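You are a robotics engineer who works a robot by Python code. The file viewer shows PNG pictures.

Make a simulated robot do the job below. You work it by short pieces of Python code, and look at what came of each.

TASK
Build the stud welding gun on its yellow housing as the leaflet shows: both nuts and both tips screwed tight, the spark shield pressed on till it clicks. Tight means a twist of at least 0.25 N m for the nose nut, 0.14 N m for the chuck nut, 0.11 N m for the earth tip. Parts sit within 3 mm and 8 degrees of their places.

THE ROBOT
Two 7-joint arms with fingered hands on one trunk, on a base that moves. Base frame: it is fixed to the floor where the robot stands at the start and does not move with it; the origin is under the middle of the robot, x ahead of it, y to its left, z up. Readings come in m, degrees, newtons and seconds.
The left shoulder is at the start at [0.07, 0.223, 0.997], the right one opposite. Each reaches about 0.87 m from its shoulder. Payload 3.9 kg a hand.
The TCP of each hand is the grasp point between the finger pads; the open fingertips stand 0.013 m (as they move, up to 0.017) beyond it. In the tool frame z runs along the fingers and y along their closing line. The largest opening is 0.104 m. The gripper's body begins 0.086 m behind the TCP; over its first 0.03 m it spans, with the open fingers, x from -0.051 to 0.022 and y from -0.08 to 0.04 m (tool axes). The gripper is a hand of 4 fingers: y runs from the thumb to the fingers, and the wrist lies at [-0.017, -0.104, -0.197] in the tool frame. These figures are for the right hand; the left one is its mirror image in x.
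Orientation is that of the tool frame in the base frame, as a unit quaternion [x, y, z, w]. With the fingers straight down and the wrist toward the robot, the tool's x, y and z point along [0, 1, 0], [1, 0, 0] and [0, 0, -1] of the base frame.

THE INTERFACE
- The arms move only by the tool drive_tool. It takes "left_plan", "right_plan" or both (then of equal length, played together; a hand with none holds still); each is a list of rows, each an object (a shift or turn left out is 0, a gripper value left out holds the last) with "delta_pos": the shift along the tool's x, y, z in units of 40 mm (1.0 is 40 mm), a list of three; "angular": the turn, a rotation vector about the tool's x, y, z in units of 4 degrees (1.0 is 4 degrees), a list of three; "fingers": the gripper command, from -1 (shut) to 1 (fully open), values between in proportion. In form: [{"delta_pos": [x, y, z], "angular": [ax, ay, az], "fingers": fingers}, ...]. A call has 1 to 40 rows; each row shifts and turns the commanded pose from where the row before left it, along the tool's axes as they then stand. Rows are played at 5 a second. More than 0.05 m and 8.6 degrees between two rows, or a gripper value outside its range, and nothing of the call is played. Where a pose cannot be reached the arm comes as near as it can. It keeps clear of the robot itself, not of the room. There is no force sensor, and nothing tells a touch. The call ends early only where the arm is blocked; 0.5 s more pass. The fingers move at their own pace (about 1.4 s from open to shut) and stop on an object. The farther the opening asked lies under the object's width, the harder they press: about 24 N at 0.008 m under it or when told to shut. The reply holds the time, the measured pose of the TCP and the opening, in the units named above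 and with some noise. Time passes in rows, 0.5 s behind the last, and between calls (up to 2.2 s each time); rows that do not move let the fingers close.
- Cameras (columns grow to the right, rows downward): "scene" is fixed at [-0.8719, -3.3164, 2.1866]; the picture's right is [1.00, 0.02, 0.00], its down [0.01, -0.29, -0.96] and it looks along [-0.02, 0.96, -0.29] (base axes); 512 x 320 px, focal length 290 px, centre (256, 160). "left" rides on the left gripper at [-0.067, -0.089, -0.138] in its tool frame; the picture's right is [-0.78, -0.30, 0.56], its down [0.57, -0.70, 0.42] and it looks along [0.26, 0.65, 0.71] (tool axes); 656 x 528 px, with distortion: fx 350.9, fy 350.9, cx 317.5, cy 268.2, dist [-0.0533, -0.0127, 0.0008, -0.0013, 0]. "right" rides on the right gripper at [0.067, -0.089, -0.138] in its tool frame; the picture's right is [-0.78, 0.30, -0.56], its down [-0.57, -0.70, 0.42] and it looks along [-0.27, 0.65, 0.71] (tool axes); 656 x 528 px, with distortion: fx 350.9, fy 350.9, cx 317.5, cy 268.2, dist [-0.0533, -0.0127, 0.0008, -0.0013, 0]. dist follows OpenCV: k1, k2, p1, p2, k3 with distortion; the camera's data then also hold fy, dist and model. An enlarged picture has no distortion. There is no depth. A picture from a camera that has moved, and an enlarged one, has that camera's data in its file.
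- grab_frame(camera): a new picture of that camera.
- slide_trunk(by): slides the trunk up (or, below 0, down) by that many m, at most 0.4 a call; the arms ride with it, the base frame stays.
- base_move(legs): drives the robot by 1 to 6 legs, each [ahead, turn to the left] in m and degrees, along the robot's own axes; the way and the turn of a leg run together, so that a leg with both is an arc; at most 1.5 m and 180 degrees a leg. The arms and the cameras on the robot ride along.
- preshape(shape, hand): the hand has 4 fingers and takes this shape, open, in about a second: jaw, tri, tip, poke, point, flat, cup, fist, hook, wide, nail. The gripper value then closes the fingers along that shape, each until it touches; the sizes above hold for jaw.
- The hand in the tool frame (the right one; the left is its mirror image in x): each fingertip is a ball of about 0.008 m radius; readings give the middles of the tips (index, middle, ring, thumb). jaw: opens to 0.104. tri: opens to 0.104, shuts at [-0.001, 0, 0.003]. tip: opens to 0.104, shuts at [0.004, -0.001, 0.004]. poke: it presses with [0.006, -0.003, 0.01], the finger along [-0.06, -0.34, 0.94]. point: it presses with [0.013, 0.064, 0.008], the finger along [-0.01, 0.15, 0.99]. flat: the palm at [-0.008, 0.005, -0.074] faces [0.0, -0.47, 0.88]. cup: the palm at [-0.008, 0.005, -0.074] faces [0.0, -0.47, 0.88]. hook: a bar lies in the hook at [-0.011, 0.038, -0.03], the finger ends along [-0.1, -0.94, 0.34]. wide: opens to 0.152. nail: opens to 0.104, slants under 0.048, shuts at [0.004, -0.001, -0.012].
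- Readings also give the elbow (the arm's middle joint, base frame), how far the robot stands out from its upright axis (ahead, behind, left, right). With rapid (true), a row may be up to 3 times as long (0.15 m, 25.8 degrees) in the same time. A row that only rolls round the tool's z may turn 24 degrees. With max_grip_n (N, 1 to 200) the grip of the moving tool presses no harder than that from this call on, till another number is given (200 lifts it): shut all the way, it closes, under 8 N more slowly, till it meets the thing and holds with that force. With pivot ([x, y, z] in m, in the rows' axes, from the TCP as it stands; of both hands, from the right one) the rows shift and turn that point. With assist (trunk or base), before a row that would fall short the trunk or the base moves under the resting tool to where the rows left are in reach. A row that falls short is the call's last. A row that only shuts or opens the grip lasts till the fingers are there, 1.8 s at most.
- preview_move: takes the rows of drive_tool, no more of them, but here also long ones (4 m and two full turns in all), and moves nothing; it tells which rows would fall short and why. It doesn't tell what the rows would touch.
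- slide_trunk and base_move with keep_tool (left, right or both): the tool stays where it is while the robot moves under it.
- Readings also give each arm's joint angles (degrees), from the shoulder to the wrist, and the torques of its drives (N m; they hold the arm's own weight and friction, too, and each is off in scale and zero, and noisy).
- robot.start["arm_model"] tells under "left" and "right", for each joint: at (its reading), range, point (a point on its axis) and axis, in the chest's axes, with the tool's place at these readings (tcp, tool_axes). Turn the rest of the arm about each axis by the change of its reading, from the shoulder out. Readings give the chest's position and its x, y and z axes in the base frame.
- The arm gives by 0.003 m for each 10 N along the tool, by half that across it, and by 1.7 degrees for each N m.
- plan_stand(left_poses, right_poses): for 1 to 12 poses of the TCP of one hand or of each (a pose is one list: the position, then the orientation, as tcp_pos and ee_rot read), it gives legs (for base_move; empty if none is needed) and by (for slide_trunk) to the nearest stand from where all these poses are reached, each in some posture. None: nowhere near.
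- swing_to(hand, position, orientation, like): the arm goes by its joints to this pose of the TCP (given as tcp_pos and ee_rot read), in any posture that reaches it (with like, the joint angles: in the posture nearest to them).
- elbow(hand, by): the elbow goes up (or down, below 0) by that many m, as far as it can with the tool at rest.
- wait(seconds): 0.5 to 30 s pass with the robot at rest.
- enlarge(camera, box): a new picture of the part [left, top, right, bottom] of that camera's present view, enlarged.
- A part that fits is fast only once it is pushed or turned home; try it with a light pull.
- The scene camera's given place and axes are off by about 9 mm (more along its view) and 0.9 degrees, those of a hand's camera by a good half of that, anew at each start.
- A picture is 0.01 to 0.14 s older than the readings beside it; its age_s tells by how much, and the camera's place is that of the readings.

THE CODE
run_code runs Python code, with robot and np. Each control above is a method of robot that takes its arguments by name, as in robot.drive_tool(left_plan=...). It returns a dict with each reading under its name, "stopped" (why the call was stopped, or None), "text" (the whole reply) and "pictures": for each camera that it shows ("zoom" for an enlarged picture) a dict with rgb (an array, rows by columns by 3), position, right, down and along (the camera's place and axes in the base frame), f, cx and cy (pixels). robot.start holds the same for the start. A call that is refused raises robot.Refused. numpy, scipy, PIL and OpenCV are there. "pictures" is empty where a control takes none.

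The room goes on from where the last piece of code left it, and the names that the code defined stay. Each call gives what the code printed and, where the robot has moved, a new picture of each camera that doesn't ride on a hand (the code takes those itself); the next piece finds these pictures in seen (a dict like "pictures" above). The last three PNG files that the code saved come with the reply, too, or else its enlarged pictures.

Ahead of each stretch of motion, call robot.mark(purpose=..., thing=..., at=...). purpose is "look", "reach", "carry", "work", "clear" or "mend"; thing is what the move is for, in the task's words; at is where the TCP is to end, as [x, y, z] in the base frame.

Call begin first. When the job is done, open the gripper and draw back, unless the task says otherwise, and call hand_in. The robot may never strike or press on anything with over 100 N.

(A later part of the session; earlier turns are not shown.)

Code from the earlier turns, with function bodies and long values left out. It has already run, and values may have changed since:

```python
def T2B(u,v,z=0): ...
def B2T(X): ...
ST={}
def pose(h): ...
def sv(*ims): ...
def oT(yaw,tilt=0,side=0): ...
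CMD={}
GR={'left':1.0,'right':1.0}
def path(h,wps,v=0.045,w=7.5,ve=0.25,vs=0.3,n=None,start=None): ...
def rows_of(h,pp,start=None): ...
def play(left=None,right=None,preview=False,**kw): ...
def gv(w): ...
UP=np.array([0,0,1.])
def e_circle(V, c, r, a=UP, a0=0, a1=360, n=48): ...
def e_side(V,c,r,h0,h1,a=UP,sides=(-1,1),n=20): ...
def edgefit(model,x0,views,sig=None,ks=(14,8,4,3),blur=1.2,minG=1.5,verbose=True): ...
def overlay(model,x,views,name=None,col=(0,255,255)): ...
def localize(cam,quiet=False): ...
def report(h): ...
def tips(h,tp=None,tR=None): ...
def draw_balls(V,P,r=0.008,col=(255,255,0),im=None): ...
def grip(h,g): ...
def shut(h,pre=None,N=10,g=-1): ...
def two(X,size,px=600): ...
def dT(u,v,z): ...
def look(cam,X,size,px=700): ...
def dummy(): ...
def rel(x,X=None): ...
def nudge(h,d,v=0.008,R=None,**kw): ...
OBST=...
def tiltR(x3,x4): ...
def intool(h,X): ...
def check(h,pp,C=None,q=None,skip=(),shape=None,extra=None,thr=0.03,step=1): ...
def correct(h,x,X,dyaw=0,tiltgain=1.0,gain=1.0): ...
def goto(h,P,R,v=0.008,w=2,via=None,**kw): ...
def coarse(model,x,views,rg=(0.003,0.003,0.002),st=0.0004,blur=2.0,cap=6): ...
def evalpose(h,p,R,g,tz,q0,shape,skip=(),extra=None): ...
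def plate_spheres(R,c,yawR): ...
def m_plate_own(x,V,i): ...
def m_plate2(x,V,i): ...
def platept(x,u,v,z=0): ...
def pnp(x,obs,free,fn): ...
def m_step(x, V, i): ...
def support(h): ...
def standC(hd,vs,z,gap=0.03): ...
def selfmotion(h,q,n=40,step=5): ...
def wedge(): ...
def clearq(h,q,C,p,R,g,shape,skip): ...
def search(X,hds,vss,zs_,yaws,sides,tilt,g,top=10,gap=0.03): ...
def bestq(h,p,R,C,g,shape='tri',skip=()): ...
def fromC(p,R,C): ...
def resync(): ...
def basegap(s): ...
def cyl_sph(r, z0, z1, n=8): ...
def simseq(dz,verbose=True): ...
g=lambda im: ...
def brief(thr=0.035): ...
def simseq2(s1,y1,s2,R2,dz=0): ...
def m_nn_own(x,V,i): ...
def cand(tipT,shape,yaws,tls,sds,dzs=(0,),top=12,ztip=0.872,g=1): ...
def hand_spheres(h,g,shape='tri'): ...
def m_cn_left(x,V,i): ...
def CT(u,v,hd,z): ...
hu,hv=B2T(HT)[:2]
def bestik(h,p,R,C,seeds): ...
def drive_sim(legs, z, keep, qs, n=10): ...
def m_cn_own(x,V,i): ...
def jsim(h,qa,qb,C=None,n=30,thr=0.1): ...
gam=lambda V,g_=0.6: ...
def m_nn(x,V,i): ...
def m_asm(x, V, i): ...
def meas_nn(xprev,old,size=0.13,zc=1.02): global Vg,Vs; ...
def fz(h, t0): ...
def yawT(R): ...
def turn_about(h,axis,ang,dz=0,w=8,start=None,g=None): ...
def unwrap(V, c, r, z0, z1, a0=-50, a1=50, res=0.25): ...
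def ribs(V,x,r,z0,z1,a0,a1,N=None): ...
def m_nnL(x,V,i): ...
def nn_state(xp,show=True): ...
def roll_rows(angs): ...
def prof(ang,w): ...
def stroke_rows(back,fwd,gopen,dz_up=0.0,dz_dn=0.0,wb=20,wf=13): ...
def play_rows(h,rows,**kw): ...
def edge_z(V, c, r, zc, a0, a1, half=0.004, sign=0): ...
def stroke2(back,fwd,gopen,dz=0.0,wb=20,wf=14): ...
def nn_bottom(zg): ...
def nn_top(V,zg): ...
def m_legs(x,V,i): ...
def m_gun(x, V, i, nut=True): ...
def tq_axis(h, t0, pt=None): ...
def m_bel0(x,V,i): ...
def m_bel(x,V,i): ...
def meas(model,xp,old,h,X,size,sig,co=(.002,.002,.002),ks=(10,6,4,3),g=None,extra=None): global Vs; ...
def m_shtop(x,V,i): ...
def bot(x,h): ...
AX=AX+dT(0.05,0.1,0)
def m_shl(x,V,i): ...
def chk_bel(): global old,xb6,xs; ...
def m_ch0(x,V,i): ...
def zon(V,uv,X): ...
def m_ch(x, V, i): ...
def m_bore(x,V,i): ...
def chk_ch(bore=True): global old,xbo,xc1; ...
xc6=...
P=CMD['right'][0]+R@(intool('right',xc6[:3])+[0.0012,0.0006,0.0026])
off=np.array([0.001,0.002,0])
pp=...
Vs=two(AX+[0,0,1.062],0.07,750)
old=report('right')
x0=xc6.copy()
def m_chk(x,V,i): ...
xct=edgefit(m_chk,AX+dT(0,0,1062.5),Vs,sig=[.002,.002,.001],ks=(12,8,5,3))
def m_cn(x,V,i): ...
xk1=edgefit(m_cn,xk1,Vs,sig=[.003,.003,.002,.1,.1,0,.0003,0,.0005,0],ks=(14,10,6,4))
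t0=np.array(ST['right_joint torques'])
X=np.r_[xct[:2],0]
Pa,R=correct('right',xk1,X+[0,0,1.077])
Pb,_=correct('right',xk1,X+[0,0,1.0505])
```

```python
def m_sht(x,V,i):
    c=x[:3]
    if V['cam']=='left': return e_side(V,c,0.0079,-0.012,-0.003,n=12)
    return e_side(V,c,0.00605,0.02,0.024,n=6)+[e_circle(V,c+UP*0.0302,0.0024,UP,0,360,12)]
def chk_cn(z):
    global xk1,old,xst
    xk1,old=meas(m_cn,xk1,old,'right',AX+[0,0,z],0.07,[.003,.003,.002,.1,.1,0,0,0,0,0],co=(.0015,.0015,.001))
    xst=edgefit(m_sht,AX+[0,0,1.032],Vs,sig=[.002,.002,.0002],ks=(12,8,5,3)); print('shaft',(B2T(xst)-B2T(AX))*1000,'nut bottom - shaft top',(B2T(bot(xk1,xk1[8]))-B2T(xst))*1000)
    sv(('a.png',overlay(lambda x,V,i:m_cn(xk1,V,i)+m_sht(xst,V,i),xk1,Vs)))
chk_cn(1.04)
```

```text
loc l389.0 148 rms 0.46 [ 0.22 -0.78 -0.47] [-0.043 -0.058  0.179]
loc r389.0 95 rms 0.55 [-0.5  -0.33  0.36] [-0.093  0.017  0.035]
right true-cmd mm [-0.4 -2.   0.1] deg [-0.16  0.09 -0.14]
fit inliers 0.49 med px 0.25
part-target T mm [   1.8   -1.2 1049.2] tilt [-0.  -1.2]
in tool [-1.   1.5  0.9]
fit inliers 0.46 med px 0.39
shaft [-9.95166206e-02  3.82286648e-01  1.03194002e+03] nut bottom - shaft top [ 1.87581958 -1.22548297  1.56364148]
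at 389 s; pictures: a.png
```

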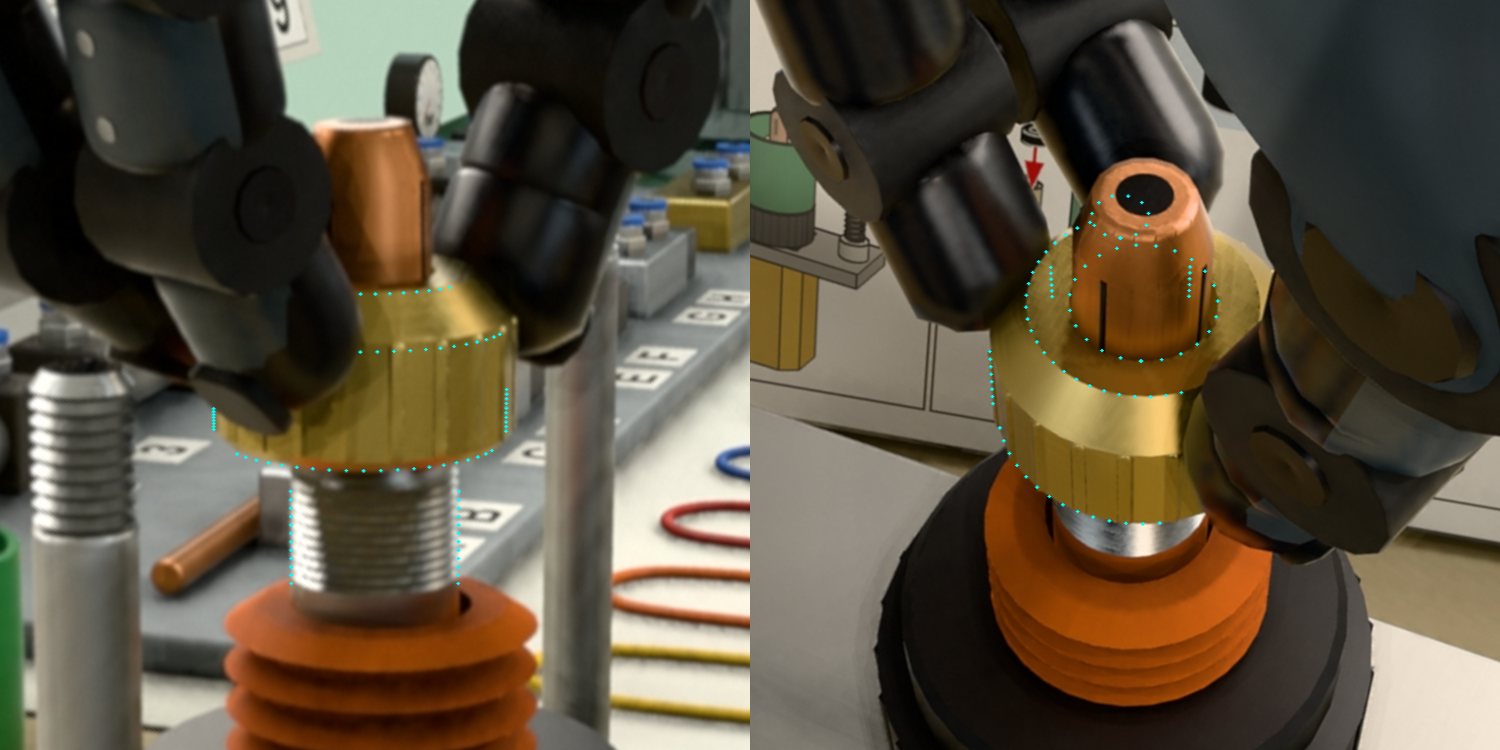

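```python
P0,R=CMD['right']; P1=P0+dT(-1.7,1.2,0.5)
play(right=[(P0*0.4+P1*0.6,R,-1),(P1,R,-1)]+path('right',[(P1-[0,0,0.008],R)],start=(P1,R),v=0.003,vs=0.6,ve=0.6)); F=fz('right',t0); print(F); dummy()
```

```text
right t 390.3 T [ 0.1418 -0.3955  1.0428] err mm [ 0.7 -1.5  0.2] deg [-0.17  0.27 -0.18] open 0.0172 q [19.2, 32.8, -53.4, 122.5, 28.5, -65.1, 11.1] elb [-0.11 -0.77  1.18]
[-0.5 -2.5  4. ]
at 390 s; pictures: scene, n.png
```

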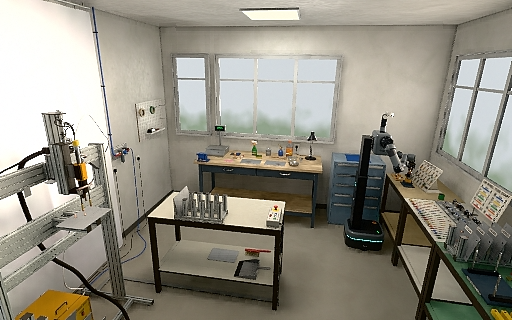

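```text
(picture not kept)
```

```python
def m_sht(x,V,i):
    c=x[:3]
    if V['cam']=='left': return e_side(V,c,0.0079,-0.013,-0.008,n=8)+e_side(V,c,0.00605,0.017,0.022,sides=(1,),n=6)
    return e_side(V,c,0.00605,0.018,0.023,n=6)+[e_circle(V,c+UP*0.0302,0.0024,UP,0,360,12)]
chk_cn(1.036)
```

```text
loc l390.3 150 rms 0.49 [ 0.34 -0.74 -0.39] [-0.039 -0.048  0.183]
loc r390.3 90 rms 0.62 [ 0.25 -0.34 -0.36] [0.007 0.076 0.052]
right true-cmd mm [ 0.2 -2.3  0.9] deg [-0.15  0.08 -0.12]
fit inliers 0.43 med px 0.34
part-target T mm [ 4.0000e-01 -3.0000e-01  1.0422e+03] tilt [ 0. -2.]
in tool [-0.9  1.2  1.2]
fit inliers 0.50 med px 0.38
shaft [ 3.79957801e-02 -6.12296003e-01  1.03353487e+03] nut bottom - shaft top [ 0.36934774  0.84604541 -7.00296579]
at 390 s; pictures: a.png
```

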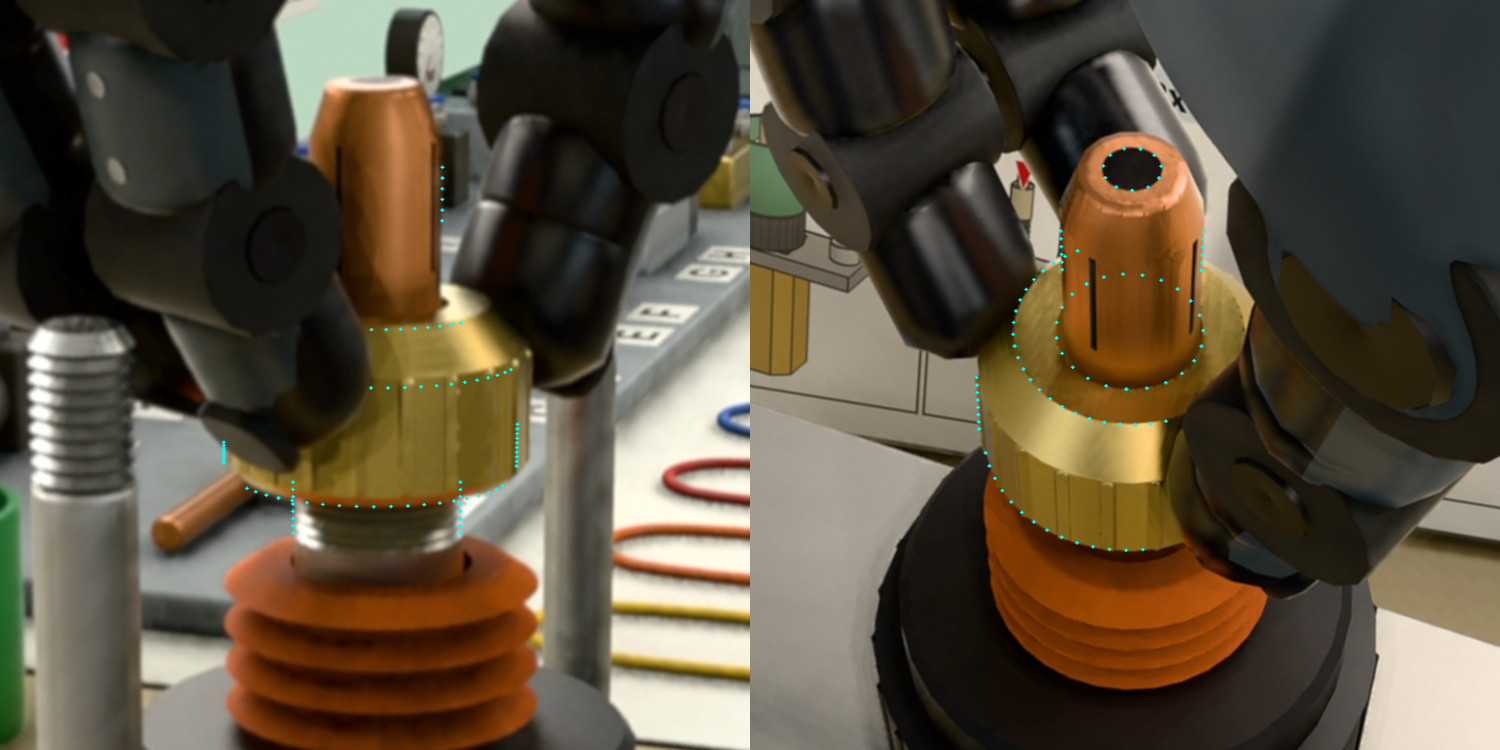

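```python
nudge('right',dT(0,0.2,-2.8),v=0.003); print(fz('right',t0)); dummy()
```

```text
right t 391.2 T [ 0.1426 -0.3949  1.0434] err mm [ 1.6 -1.3  3.6] deg [-0.07  0.23 -0.18] open 0.0195 q [19.1, 32.8, -53.5, 122.4, 28.4, -64.9, 11.1] elb [-0.11 -0.77  1.18]
[1.5 0.8 4.8]
at 391 s; pictures: scene, n.png
```

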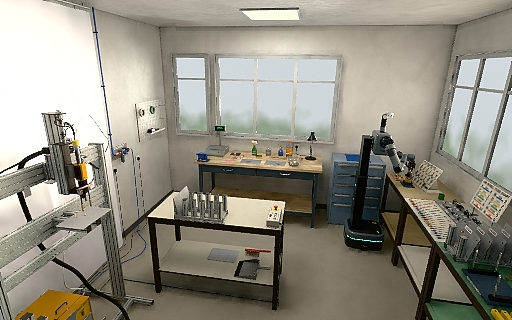

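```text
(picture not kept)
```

```python
def cn_state(zg,show=True):
    localize('left',quiet=True); V=gam(look('left',AX+[0,0,1.04],0.06,800),0.85)
    def m(x,V,i): c=x[:3]; return e_side(V,c,0.0139,-0.0145,-0.011,sides=(1,),n=8)+[e_circle(V,c-UP*0.0047,0.0137,UP,5,65,14),e_circle(V,c,0.0105,UP,10,45,8),e_circle(V,c-UP*0.0157,0.013,UP,-10,65,12)]
    x=np.r_[AX[:2],zg]; x=edgefit(m,coarse(m,x,[V],rg=(.001,0,.0015),st=0.0002),[V],sig=[.001,.0001,.001],ks=(6,4,3),verbose=False)
    m2=lambda x,V,i:[e_circle(V,x[:3],0.0043,UP,120,240,10)]+e_side(V,x[:3],0.00605,-0.014,-0.007,n=8)
    y=edgefit(m2,np.r_[AX[:2],1.062],[V],sig=[.001,.0001,.001],ks=(16,8,4),verbose=False)
    print('t',ST['time'],'nut top',round(x[2]*1000,2),'chuck top',round(y[2]*1000,2),'diff',round((y[2]-x[2])*1000,2),'u',round((B2T(x)-B2T(AX))[0]*1000,1),'ribs',ribs(V,x,0.014,-0.014,-0.006,5,65))
    CNH.append((ST['time'],x,y,V))
    if show: sv(('a.png',overlay(lambda _,V,i:m(x,V,i)+m2(y,V,i),x,[V])))
    return x[2]
CNH=[]; zc=cn_state(1.0405); localize('right'); report('right')
```

```text
t 391.2 nut top 1042.35 chuck top 1062.18 diff 19.83 u 0.7 ribs (43, np.float64(7.01), np.float64(0.65))
loc r391.2 90 rms 0.62 [-0.09 -0.    0.87] [0.039 0.056 0.015]
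right true-cmd mm [ 0.  -2.4  2.7] deg [-0.11 -0.01 -0.12]
at 391 s; pictures: a.png
```

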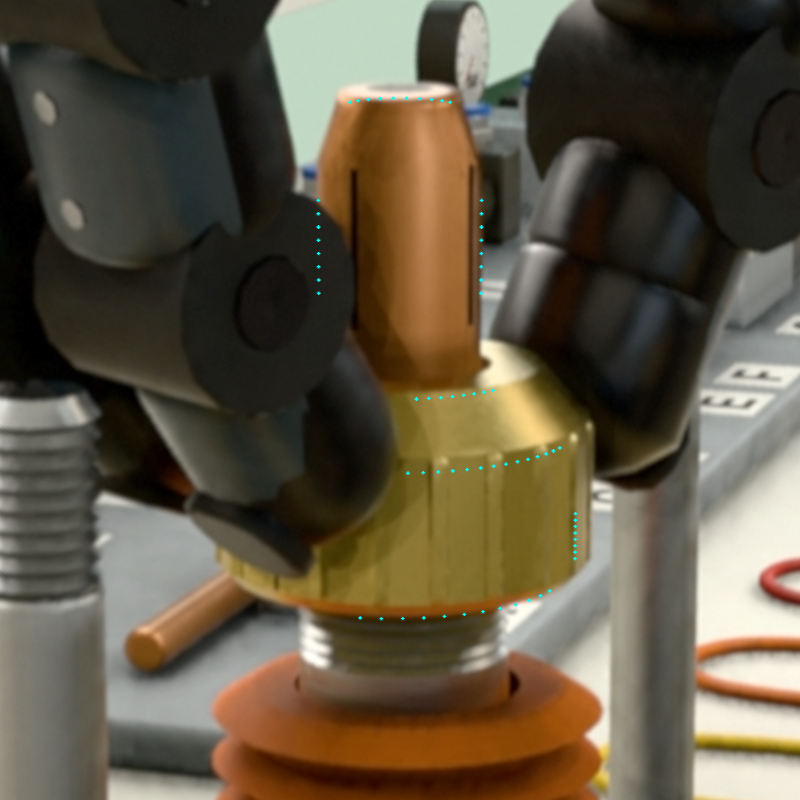

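```python
robot.mark(purpose='work',thing='chuck nut',at=(AX+[0,0,1.036]).tolist())
print(yawT(CMD['right'][1])); axc=CMD['right'][0]+CMD['right'][1]@np.array([-0.0009,0.0012,0])
pp=turn_about('right',axc,-85,dz=0.0008); check('right',pp,skip=('chuck','shaft','bel'),thr=0.02); play(right=pp)
zc=cn_state(zc-0.0002); localize('right'); report('right')
```

```text
56.00002483717537
right 12 rows; ik True jmargin 13 q [   7.   -1.  -57.  102.  -34. -102.   78.] elb [-0.17 -0.61  1.13] {'legL': (16, 0, 'hand1')}
right t 394.0 T [ 0.1428 -0.3929  1.0414] err mm [ 1.  -1.   0.8] deg [ 0.2  -0.19  0.31] open 0.0181 q [9.7, 0.9, -58.8, 103.0, -31.1, -103.3, 80.0] elb [-0.16 -0.62  1.13]
t 394.0 nut top 1042.14 chuck top 1061.93 diff 19.79 u 0.7 ribs (32, np.float64(4.49), np.float64(0.67))
loc r394.0 201 rms 0.49 [0.98 0.48 0.04] [0.034 0.068 0.082]
right true-cmd mm [-0.1 -0.8  2.4] deg [ 0.07 -0.13  0.38]
at 394 s; pictures: scene, a.png
```

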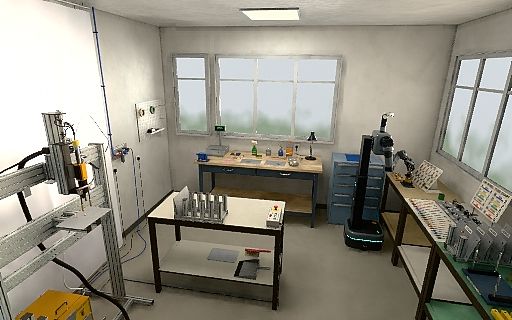

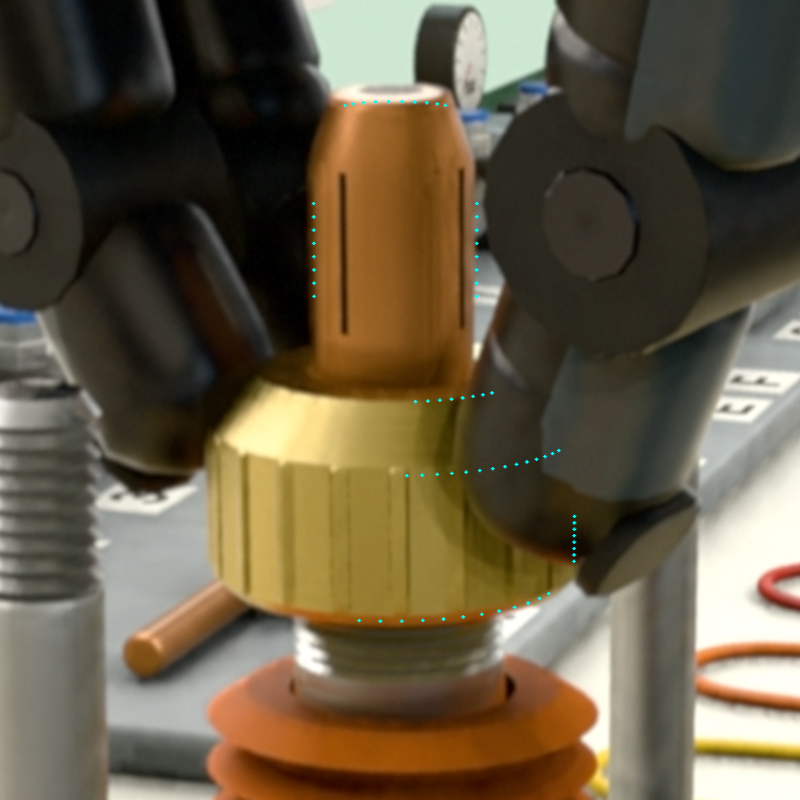

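```python
def cn_state(zg,show=True):
    localize('left',quiet=True); V=gam(look('left',AX+[0,0,1.04],0.06,800),0.85)
    def m(x,V,i): c=x[:3]; return e_side(V,c,0.0139,-0.0145,-0.009,sides=(-1,),n=8)+[e_circle(V,c-UP*0.0047,0.0137,UP,-55,10,14),e_circle(V,c,0.0105,UP,-50,15,12),e_circle(V,c-UP*0.0157,0.013,UP,-55,15,12)]
    x=np.r_[AX[:2],zg]; x=edgefit(m,coarse(m,x,[V],rg=(.0014,0,.001),st=0.0002),[V],sig=[.001,.0001,.001],ks=(6,4,3),verbose=False)
    m2=lambda x,V,i:[e_circle(V,x[:3],0.0043,UP,120,240,10)]+e_side(V,x[:3],0.00605,-0.014,-0.007,n=8)
    y=np.r_[x[:2],1.0625]; y=edgefit(m2,coarse(m2,y,[V],rg=(.001,0,.001),st=0.0002),[V],sig=[.001,.0001,.001],ks=(6,4),verbose=False)
    print('t',ST['time'],'nut top',round(x[2]*1000,2),'chuck top',round(y[2]*1000,2),'diff',round((y[2]-x[2])*1000,2),'u',round((B2T(x)-B2T(AX))[0]*1000,1),'ribs',ribs(V,x,0.014,-0.014,-0.006,-60,10,N=NCN))
    CNH.append((ST['time'],x,y,V))
    if show: sv(('a.png',overlay(lambda _,V,i:m(x,V,i)+m2(y,V,i),x,[V])))
    return x[2]
NCN=None; zc=cn_state(1.0425)
Pc=AX+np.array([0.0,0.0015,1.0395]); go=gv(0.034)
pp=[(CMD['right'][0],CMD['right'][1],go)]; GRs=GR['right']; GR['right']=go
pp+=path('right',[(Pc,oT(56))],w=8.5,vs=0.8,ve=0.6); GR['right']=GRs
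rows=rows_of('right',pp)+[{'angular':[0,0,0]},{'fingers':-1},{'delta_pos':[0,0,0.0008/0.04]}]+roll_rows(prof(-85,15)); print(len(rows))
play_rows('right',rows,max_grip_n=8); play_rows('right',stroke2(85,85,go,0.0002,wb=22,wf=16))
zc=cn_state(zc-0.0004)
```

```text
t 394.0 nut top 1042.51 chuck top 1062.49 diff 19.97 u 0.6 ribs (21, np.float64(15.81), np.float64(2.23))
22
right t 400.4 err mm [-0.9 -0.2  0.1] deg [ 0.15 -0.05 -0.3 ] open 0.0205 q [13.6, 4.0, -60.0, 103.9, -24.4, -105.6, 83.9] tq [-1.11, 0.64, 0.09]
right t 405.7 err mm [-0.3 -1.  -0.6] deg [ 0.   -0.   -0.05] open 0.0195 q [13.5, 4.4, -60.2, 104.3, -24.3, -105.5, 83.7] tq [-1.05, 0.27, 0.04]
t 405.7 nut top 1042.37 chuck top 1062.55 diff 20.18 u 0.0 ribs (41, np.float64(5.67), np.float64(2.02))
at 406 s; pictures: scene, a.png
```

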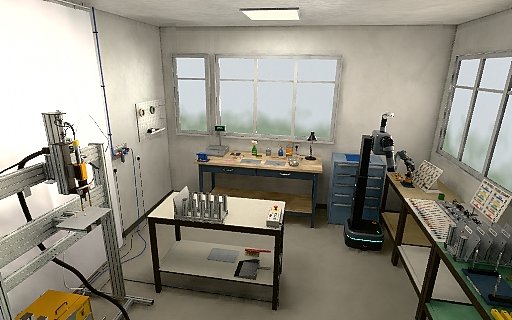

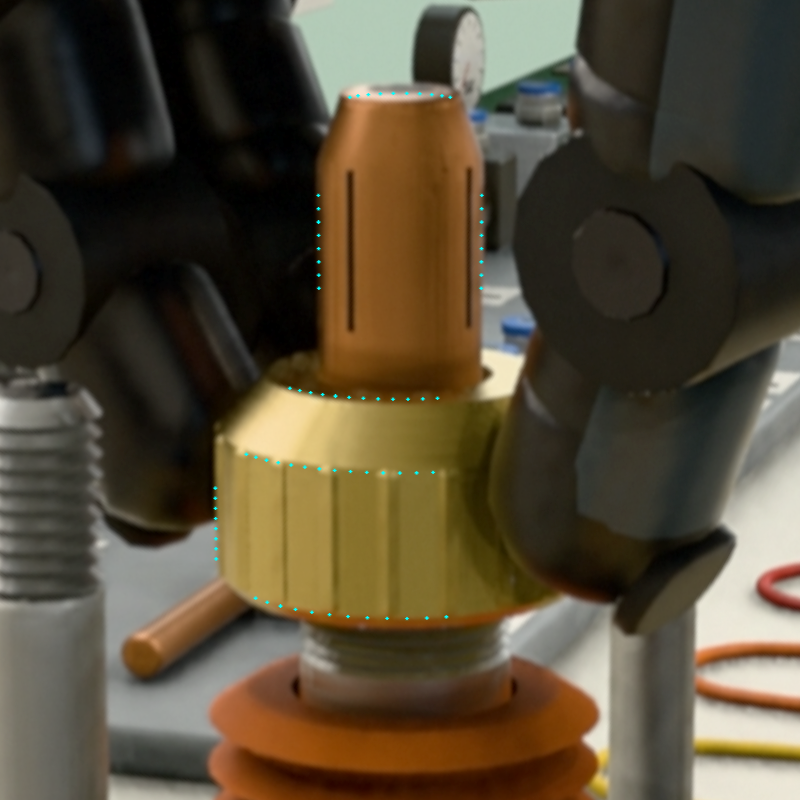

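```python
NCN=20
for i in range(2):
    play_rows('right',stroke2(85,85,go,0.00022,wb=22,wf=16)+stroke2(85,85,go,0.00022,wb=22,wf=16)); zc=cn_state(zc-0.0004); print(ST['right_fingertips'])
```

```text
right t 416.4 err mm [-0.5 -0.8 -0.2] deg [ 0.26  0.25 -0.05] open 0.0197 q [13.7, 4.3, -60.2, 104.2, -24.0, -105.7, 83.9] tq [-1.3, 0.34, 0.07]
t 416.4 nut top 1041.81 chuck top 1062.66 diff 20.85 u 1.5 ribs (20, np.float64(15.2), np.float64(2.02))
[[0.0077, 0.0188, 0.004], [-0.0105, 0.0133, 0.0029], [-0.0303, -0.005, -0.0643], [0.0, -0.0203, 0.0029]]
right t 427.5 err mm [-0.1 -1.9 -0.3] deg [ 0.1   0.05 -0.05] open 0.0185 q [13.8, 4.7, -60.5, 104.1, -23.9, -105.5, 84.3] tq [-0.93, 0.24, -0.02]
t 427.5 nut top 1041.63 chuck top 1062.66 diff 21.04 u 0.9 ribs (20, np.float64(1.81), np.float64(1.84))
[[0.0079, 0.0175, 0.0043], [-0.0114, 0.0125, 0.0044], [-0.0303, -0.005, -0.0643], [-0.0014, -0.0211, 0.0029]]
at 428 s; pictures: scene, a.png
```

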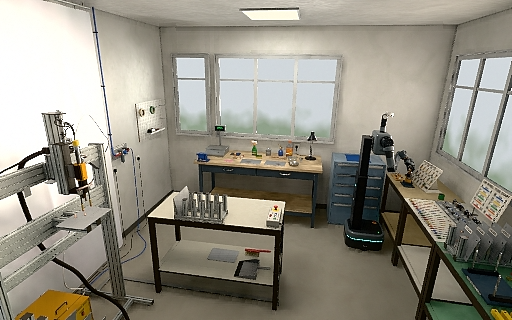

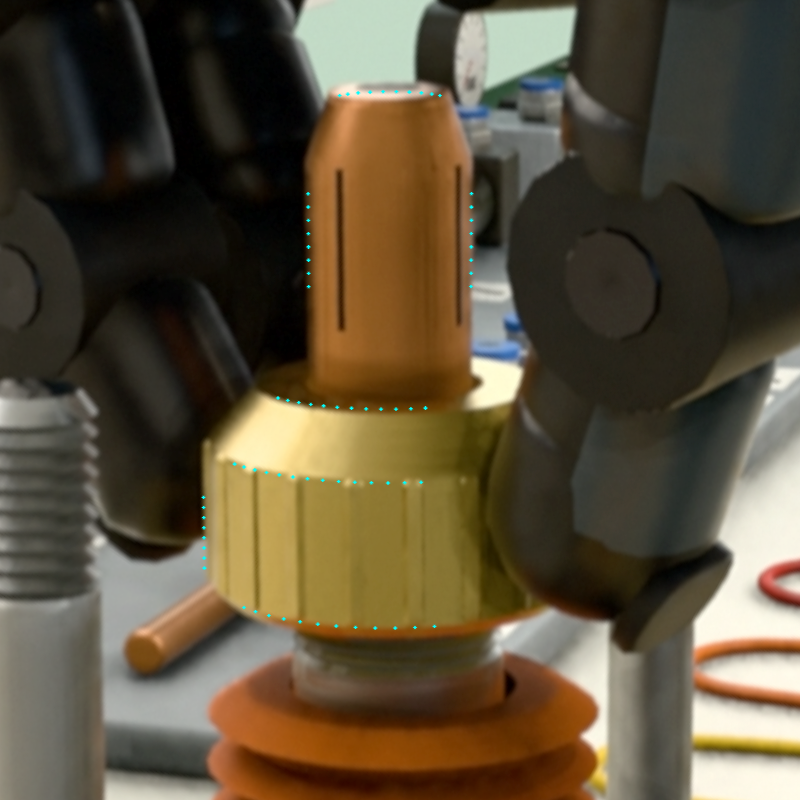

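```python
for i in range(4):
    play_rows('right',stroke2(85,85,go,0.00022,wb=22,wf=16)+stroke2(85,85,go,0.00022,wb=22,wf=16)); z0_=zc; zc=cn_state(zc-0.0003); print(ST['right_fingertips'])
    e=np.linalg.norm((pose('right')[0]-CMD['right'][0])[:2]-[-0.0003,-0.0013])
    if abs(ST['right_fingertips'][3][0])>0.0025 or ST['right_joint torques'][6]>0.2 or e>0.003 or (CNH[-3][1][2]-zc)<0.0004: break
```

```text
right t 438.0 err mm [-0.3 -1.8  0.3] deg [ 0.26 -0.   -0.3 ] open 0.0183 q [13.2, 4.2, -60.0, 104.2, -24.6, -105.4, 83.8] tq [-1.53, 0.22, 0.08]
t 438.0 nut top 1041.2 chuck top 1062.2 diff 21.0 u 0.5 ribs (20, np.float64(7.08), np.float64(1.54))
[[0.0081, 0.0183, 0.0039], [-0.0113, 0.0141, 0.0044], [-0.0303, -0.005, -0.0643], [-0.0008, -0.021, 0.0035]]
right t 448.4 err mm [-0.  -1.9  0.9] deg [ 0.15 -0.05 -0.41] open 0.0168 q [13.4, 4.4, -60.3, 104.2, -24.5, -105.4, 84.2] tq [-1.06, -0.25, -0.13]
t 448.4 nut top 1041.16 chuck top 1062.75 diff 21.59 u -0.4 ribs (20, np.float64(8.57), np.float64(2.11))
[[0.0082, 0.0158, 0.0045], [-0.0109, 0.0148, 0.0046], [-0.0303, -0.005, -0.0643], [-0.0009, -0.0214, 0.003]]
right t 458.9 err mm [-0.  -1.5  0.1] deg [-0.1  -0.05 -0.15] open 0.0191 q [13.2, 4.3, -60.2, 103.9, -24.7, -105.2, 84.0] tq [-1.45, 0.19, 0.05]
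t 458.9 nut top 1040.03 chuck top 1063.29 diff 23.26 u 1.3 ribs (20, np.float64(16.89), np.float64(1.54))
[[0.0078, 0.0189, 0.0039], [-0.0106, 0.0125, 0.0042], [-0.0303, -0.005, -0.0643], [-0.0009, -0.0203, 0.0035]]
right t 469.3 err mm [-0.1 -1.9 -1.4] deg [ 0.26 -0.   -0.3 ] open 0.0189 q [13.1, 4.2, -60.1, 103.7, -24.5, -104.9, 83.9] tq [-1.52, 0.24, 0.06]
t 469.3 nut top 1039.83 chuck top 1062.71 diff 22.87 u 1.4 ribs (20, np.float64(2.66), np.float64(1.79))
[[0.0082, 0.0182, 0.0049], [-0.0114, 0.0146, 0.0029], [-0.0303, -0.005, -0.0643], [-0.0009, -0.0203, 0.0035]]
at 469 s; pictures: scene, a.png
```

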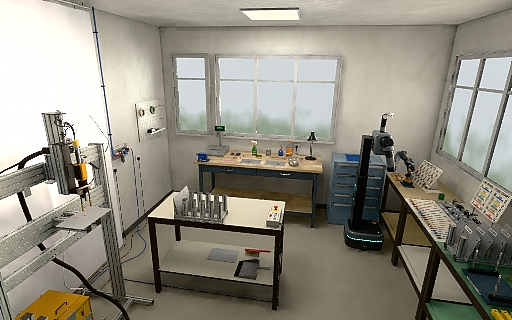

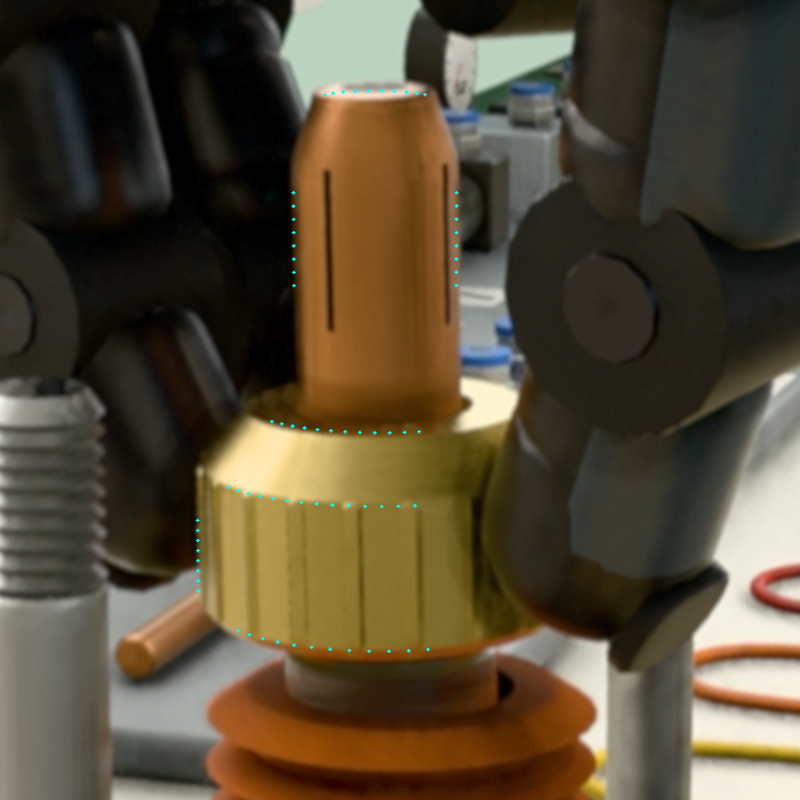

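```python
def cn_loop(n):
    global zc
    for i in range(n):
        play_rows('right',stroke2(85,85,go,0.0002,wb=22,wf=16)+stroke2(85,85,go,0.0002,wb=22,wf=16)); zc=cn_state(zc-0.0003); print(ST['right_fingertips'])
        e=np.linalg.norm((pose('right')[0]-CMD['right'][0])[:2]-[-0.0003,-0.0015])
        if abs(ST['right_fingertips'][3][0])>0.0025 or ST['right_joint torques'][6]>0.2 or e>0.003 or (CNH[-3][1][2]-zc)<0.0004: break
cn_loop(2)
```

```text
right t 479.8 err mm [-0.3 -0.9 -0.5] deg [ 0.05 -0.1  -0.66] open 0.0166 q [12.8, 3.8, -59.9, 103.5, -25.3, -104.9, 83.9] tq [-1.59, 0.08, -0.01]
t 479.8 nut top 1039.18 chuck top 1062.62 diff 23.43 u 1.2 ribs (20, np.float64(9.71), np.float64(1.87))
[[0.0078, 0.0168, 0.0047], [-0.0107, 0.0134, 0.0033], [-0.0303, -0.005, -0.0643], [-0.0023, -0.0212, 0.0037]]
right t 490.5 err mm [-0.7 -1.6  2.1] deg [ 0.2  -0.16 -0.3 ] open 0.0194 q [13.3, 4.3, -60.3, 103.9, -24.5, -105.2, 84.4] tq [-1.25, 0.3, 0.02]
t 490.5 nut top 1039.18 chuck top 1062.4 diff 23.22 u -0.0 ribs (20, np.float64(16.69), np.float64(1.65))
[[0.0079, 0.0171, 0.0041], [-0.011, 0.015, 0.0039], [-0.03, -0.0036, -0.0633], [-0.0002, -0.0217, 0.0032]]
at 491 s; pictures: scene, a.png
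```

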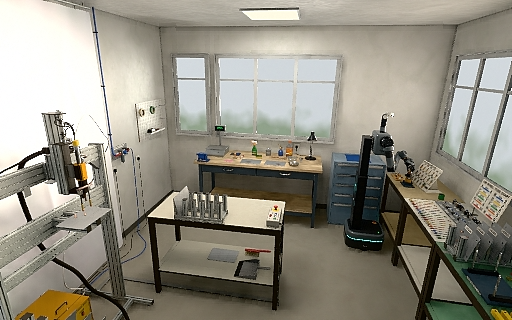

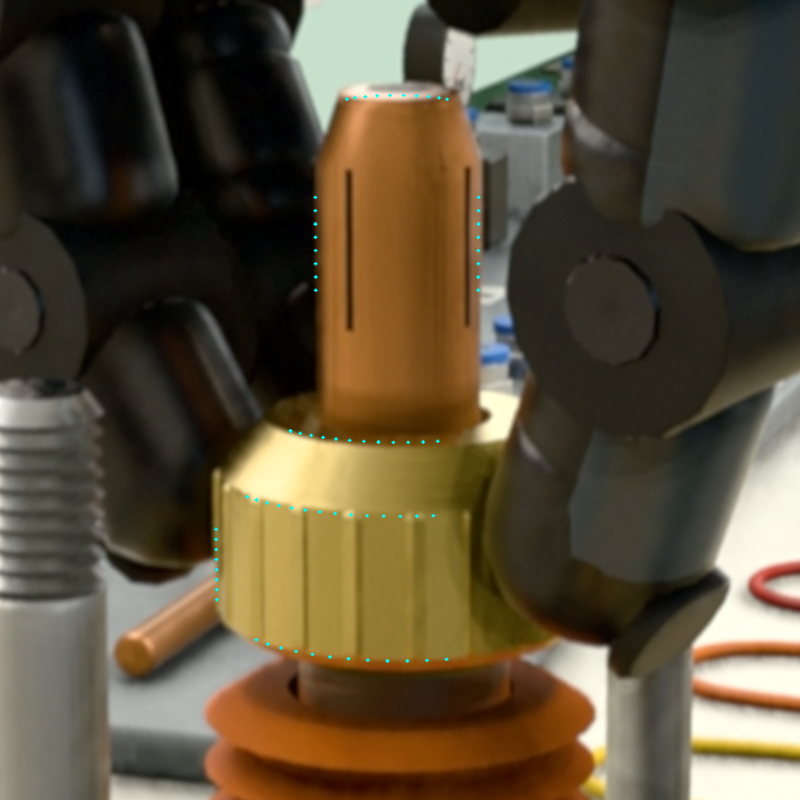

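```python
cn_loop(3)
```

```text
right t 501.0 err mm [-1.2 -2.9  1. ] deg [ 0.21  0.1  -0.15] open 0.0172 q [12.8, 4.1, -59.8, 103.8, -24.9, -104.9, 83.5] tq [-1.77, 0.71, 0.25]
t 501.0 nut top 1039.09 chuck top 1062.68 diff 23.59 u 1.1 ribs (20, np.float64(16.75), np.float64(1.59))
[[0.0079, 0.0171, 0.0041], [-0.0107, 0.0128, 0.0034], [-0.0299, -0.0048, -0.064], [-0.0024, -0.0203, 0.0028]]
at 501 s; pictures: scene, a.png
```

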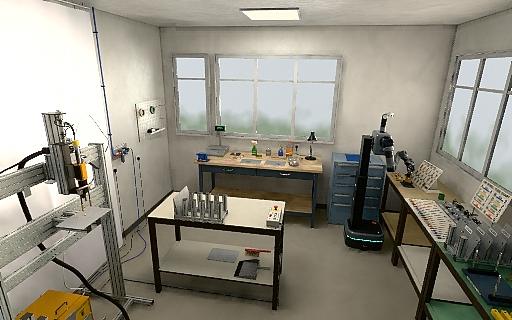

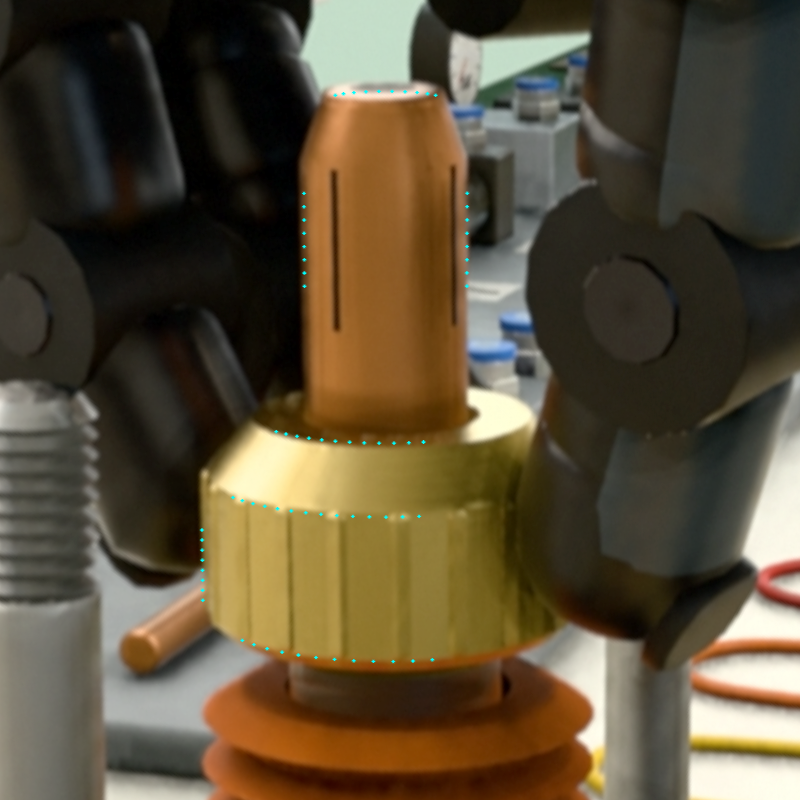

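```python
play_rows('right',[{'fingers':go}]+roll_rows(prof(32,16))+[{'angular':[0,0,0]},{'fingers':-1}],max_grip_n=19); t0=np.array(ST['right_joint torques']); print(t0,ST['right_fingertips'])
localize('right'); a0=report('right'); zc=cn_state(zc,show=False)
play_rows('right',roll_rows([-4,-5,-5,-5,-4])); print(ST['right_joint torques'],tq_axis('right',t0),ST['right_fingertips']); dummy()
```

```text
right t 504.1 err mm [ 0.8 -1.1 -0.1] deg [-0.15  0.17 -0.65] open 0.0194 q [14.1, 17.5, -61.0, 115.0, -12.3, -88.4, 62.1] tq [-1.07, 0.02, -0.1]
[ 8.5  -2.53  5.38  9.53 -1.07  0.02 -0.1 ] [[0.0079, 0.0171, 0.0041], [-0.0112, 0.0142, 0.0036], [-0.0299, -0.0075, -0.054], [0.0007, -0.0229, 0.0029]]
loc r504.1 127 rms 0.62 [ 0.48 -0.13 -0.21] [-0.022 -0.051 -0.048]
right true-cmd mm [ 0.  -1.7  0.6] deg [-0.22  0.04 -0.53]
t 504.1 nut top 1039.25 chuck top 1062.41 diff 23.16 u -1.1 ribs (20, np.float64(16.45), np.float64(1.32))
right t 505.6 err mm [ 1.  -0.7  0. ] deg [ 0.1   0.06 -0.23] open 0.0155 q [13.1, 8.0, -60.7, 107.2, -21.9, -100.2, 77.9] tq [-1.07, 0.17, 0.05]
[8.8, -5.14, 4.49, 9.46, -1.07, 0.17, 0.05] (array([-1.4, -7.6, -0.9]), array([ 1.25, -0.42,  0.86])) [[0.0084, 0.0146, 0.0045], [-0.0112, 0.0142, 0.0036], [-0.0304, -0.0048, -0.0634], [-0.0028, -0.0213, 0.0029]]
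at 506 s; pictures: scene, n.png
```

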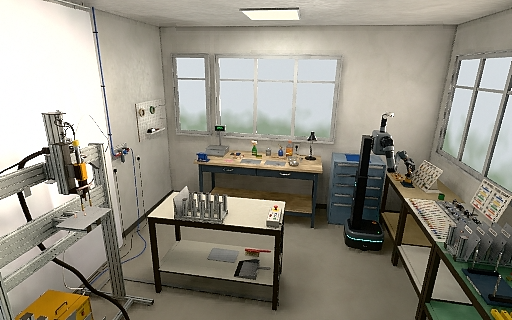

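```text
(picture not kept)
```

```python
localize('right'); report('right'); zc=cn_state(zc,show=False); sv(('a.png',np.hstack([CNH[-2][3]['rgb'],CNH[-1][3]['rgb']])))
```

```text
loc r505.6 183 rms 0.52 [ 0.56 -0.14  0.32] [ 0.025 -0.052  0.048]
right true-cmd mm [ 0.7 -0.9  0.8] deg [ 0.15 -0.02 -0.13]
t 505.6 nut top 1039.25 chuck top 1062.26 diff 23.01 u -0.4 ribs (20, np.float64(9.76), np.float64(1.85))
at 506 s; pictures: a.png
```

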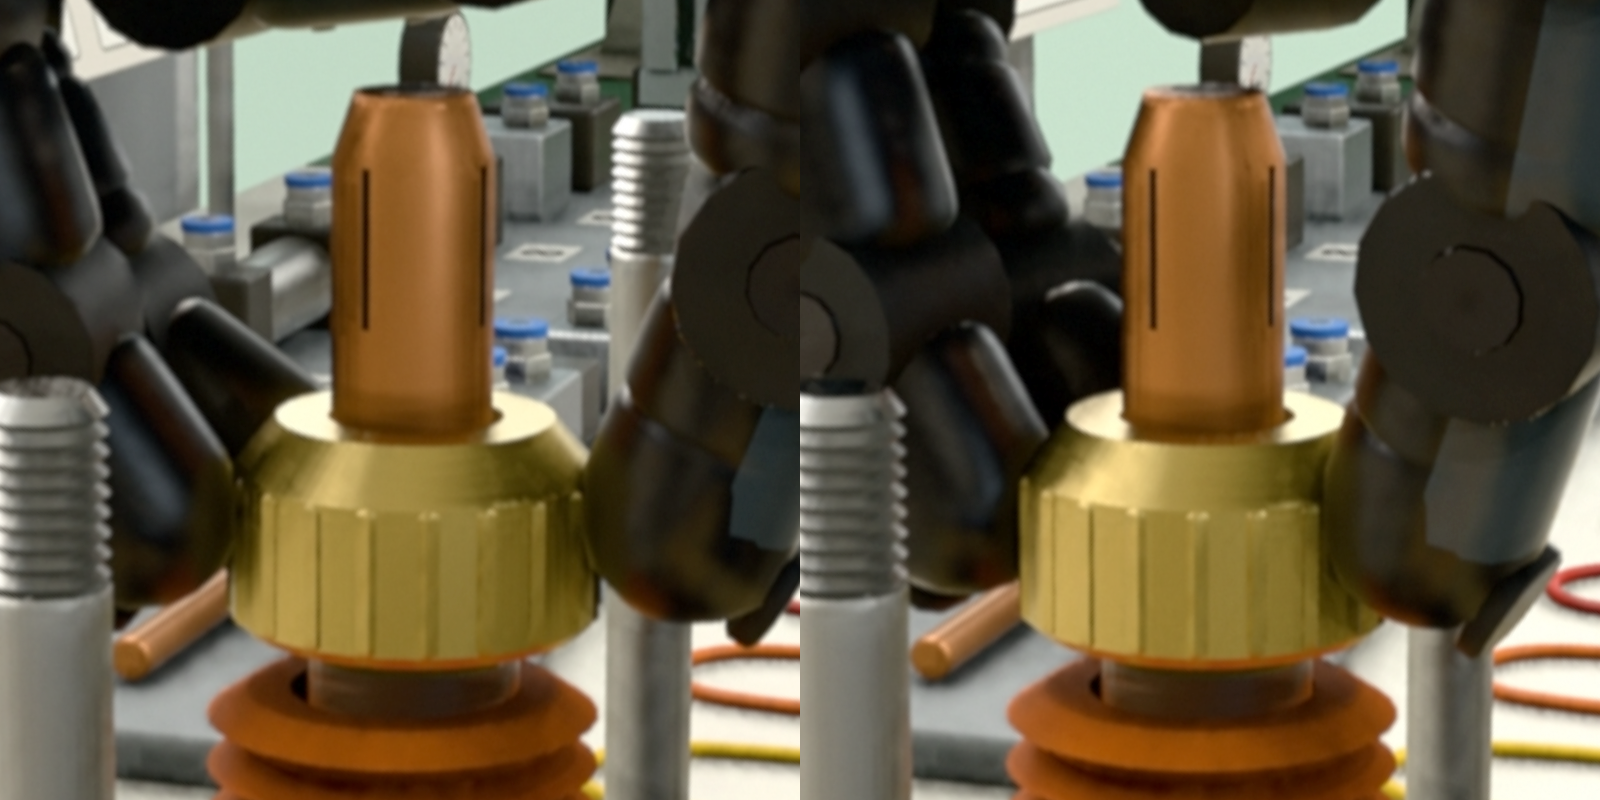

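```python
play_rows('right',roll_rows([-3,-3,-3])); print(ST['right_joint torques'],ST['right_fingertips']); dummy()
```

```text
right t 506.6 err mm [-0.4 -2.6  0.8] deg [-0.05  0.1  -0.05] open 0.0154 q [12.8, 4.0, -59.9, 103.5, -25.0, -104.8, 83.4] tq [-1.12, 0.65, 0.27]
[8.58, -6.95, 3.82, 9.5, -1.12, 0.65, 0.27] [[0.0085, 0.016, 0.0042], [-0.0113, 0.0115, 0.0024], [-0.0302, -0.0046, -0.064], [-0.0036, -0.0201, 0.0026]]
at 507 s; pictures: scene, n.png
```

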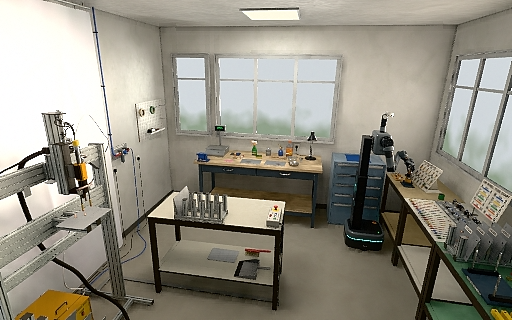

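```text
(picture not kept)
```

```python
localize('right'); report('right'); zc=cn_state(zc,show=False); sv(('a.png',np.hstack([CNH[-2][3]['rgb'],CNH[-1][3]['rgb']])))
```

```text
loc r506.6 207 rms 0.47 [ 1.71 -0.43  0.85] [ 0.073 -0.014  0.014]
right true-cmd mm [-0.5 -2.6  0.8] deg [-0.03  0.08 -0.01]
t 506.6 nut top 1039.19 chuck top 1062.67 diff 23.48 u -0.1 ribs (20, np.float64(9.44), np.float64(1.79))
at 507 s; pictures: a.png
```

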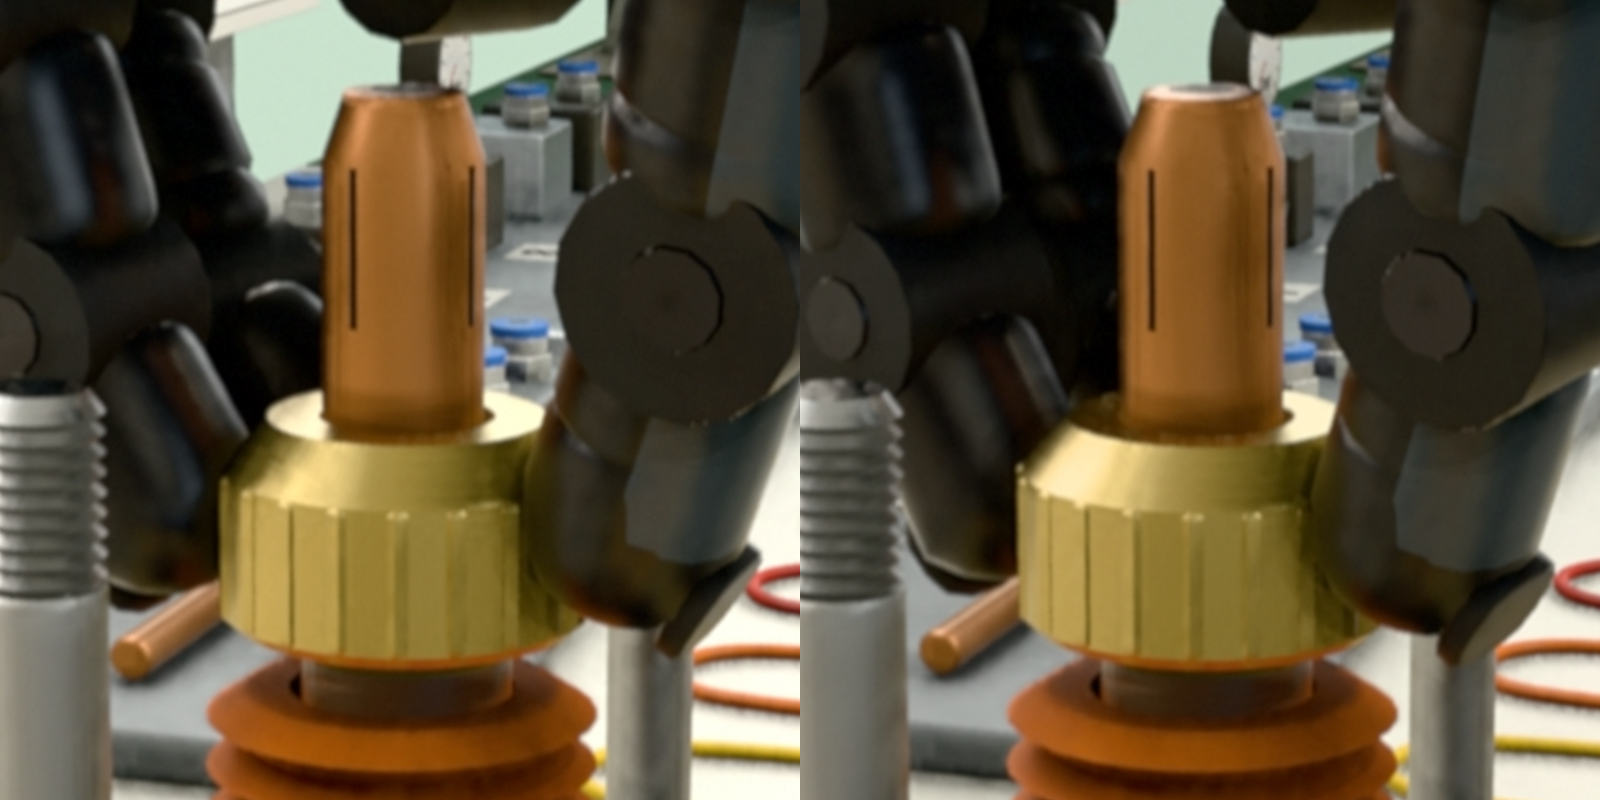

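```python
OBST['cn']=('c',hu,hv,0.0145,1.039); SP=T2B(0.376,-0.7535,0.894)
P0,R=CMD['right']; GRs=GR['right']; GR['right']=gv(0.036)
pp=path('right',[(P0+dT(0,0,30),oT(-24)),(P0+dT(6,-15,52),oT(-16)),(T2B(0.19,-0.53,1.085),oT(-8),gv(0.06)),(SP+dT(-25,15,60),oT(0),gv(0.076)),(SP+dT(0,0,36),oT(2)),(SP+dT(0,0,30),oT(2))],v=0.045); GR['right']=GRs
q=check('right',pp,thr=0.04); check('right',path('right',[(SP,oT(2))],start=pp[-1][:2]),q=q,thr=0.04,skip=('shield',))
robot.mark(purpose='clear',thing='chuck nut',at=(P0+dT(6,-15,52)).tolist())
if check.ok:
    play(right=grip('right',gv(0.036))+pp[:3])
    robot.mark(purpose='reach',thing='spark shield',at=SP.tolist()); play(right=pp[3:])
```

```text
right 15 rows; ik True jmargin 9 q [ 28.  33. -30.  63.  32. -41.  17.] elb [-0.07 -0.77  1.21] {'shield': (13, 14, 'hand11'), 'shaft': (13, 0, 'hand11'), 'bush2': (39, 0, 'hand11'), 'legL': (39, 0, 'hand12'), 'legR': (21, 3, 'hand11'), 'nose': (31, 0, 'hand11'), 'bel': (19, 0, 'hand11'), 'chuck': (12, 1, 'hand11'), 'cn': (4, 0, 'hand11')}
right 3 rows; ik True jmargin 53 q [ 29.  30. -32.  56.  33. -36.  16.] elb [-0.06 -0.76  1.2 ] {'table': (30, 2, 'hand0')}
right t 509.4 T [ 0.1505 -0.4146  1.0856] err mm [ 0.4 -0.3 -1. ] deg [ 0.1   0.06 -0.28] open 0.0389 q [15.0, 10.1, -56.7, 115.9, -18.4, -104.1, 69.1] elb [-0.13 -0.66  1.14]
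right t 512.8 T [ 0.3725 -0.7561  0.9236] err mm [-3.9 -2.1 -0.4] deg [ 0.07 -0.25 -0.54] open 0.0742 q [26.4, 33.1, -29.4, 64.8, 31.8, -41.7, 17.7] elb [-0.07 -0.78  1.2 ]
at 513 s; pictures: scene
```

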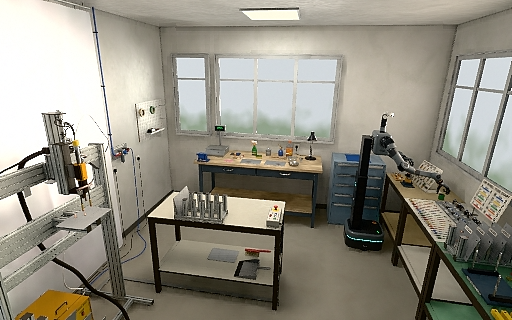

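```python
localize('left'); localize('right'); tp,tR=report('right')
def m_sd(x,V,i):
    # top centre(3), tilt(2), outer r, height, inner r
    a=tiltR(x[3],x[4])[:,2]; c=x[:3]
    if V['cam']=='right': return [e_circle(V,c,x[5]-0.0003,a,190,275,14),e_circle(V,c,x[7],a,-80,10,16),e_circle(V,c-a*x[6],x[5]-0.0003,a,-75,5,16)]+e_side(V,c,x[5],-x[6]+0.003,-0.004,a,sides=(-1,),n=20)
    return e_side(V,c,x[5],-x[6]+0.002,-0.028,a,n=16)+[e_circle(V,c-a*x[6],x[5]-0.0003,a,-20,75,20),e_circle(V,c,x[5]-0.0003,a,-5,45,10)]
V=gam(look('right',SP-[0,0,0.01],0.12,750),0.8); x0=np.r_[SP[:2],0.9055,0,0,0.028,0.055,0.0255]
xs1=edgefit(m_sd,coarse(m_sd,x0,[V],rg=(.005,.005,0)),[V],sig=[.003,.003,.0003,0,0,.0003,.0003,.001],ks=(8,5,3)); print(B2T(xs1[:3]),xs1[5:]*1000,intool('right',xs1[:3])*1000)
Vl=gam(look('left',AX+[0,0,1.02],0.11,750),0.8)
sv(('a.png',np.hstack([draw_balls(V,tips('right'),im=overlay(m_sd,xs1,[V])),Vl['rgb']])))
```

```text
loc l512.8 153 rms 0.53 [-0.45 -1.06  0.88] [ 0.054 -0.063  0.07 ]
leaflet not in view
right true-cmd mm [-4.2 -2.7 -0.4] deg [ 0.02 -0.38 -0.38]
fit inliers 0.73 med px 0.21
[ 0.37696999 -0.75569657  0.90551763] [28.02852238 56.51844034 25.33609743] [ 1.0077802   4.62333082 18.11016362]
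at 513 s; pictures: a.png
```

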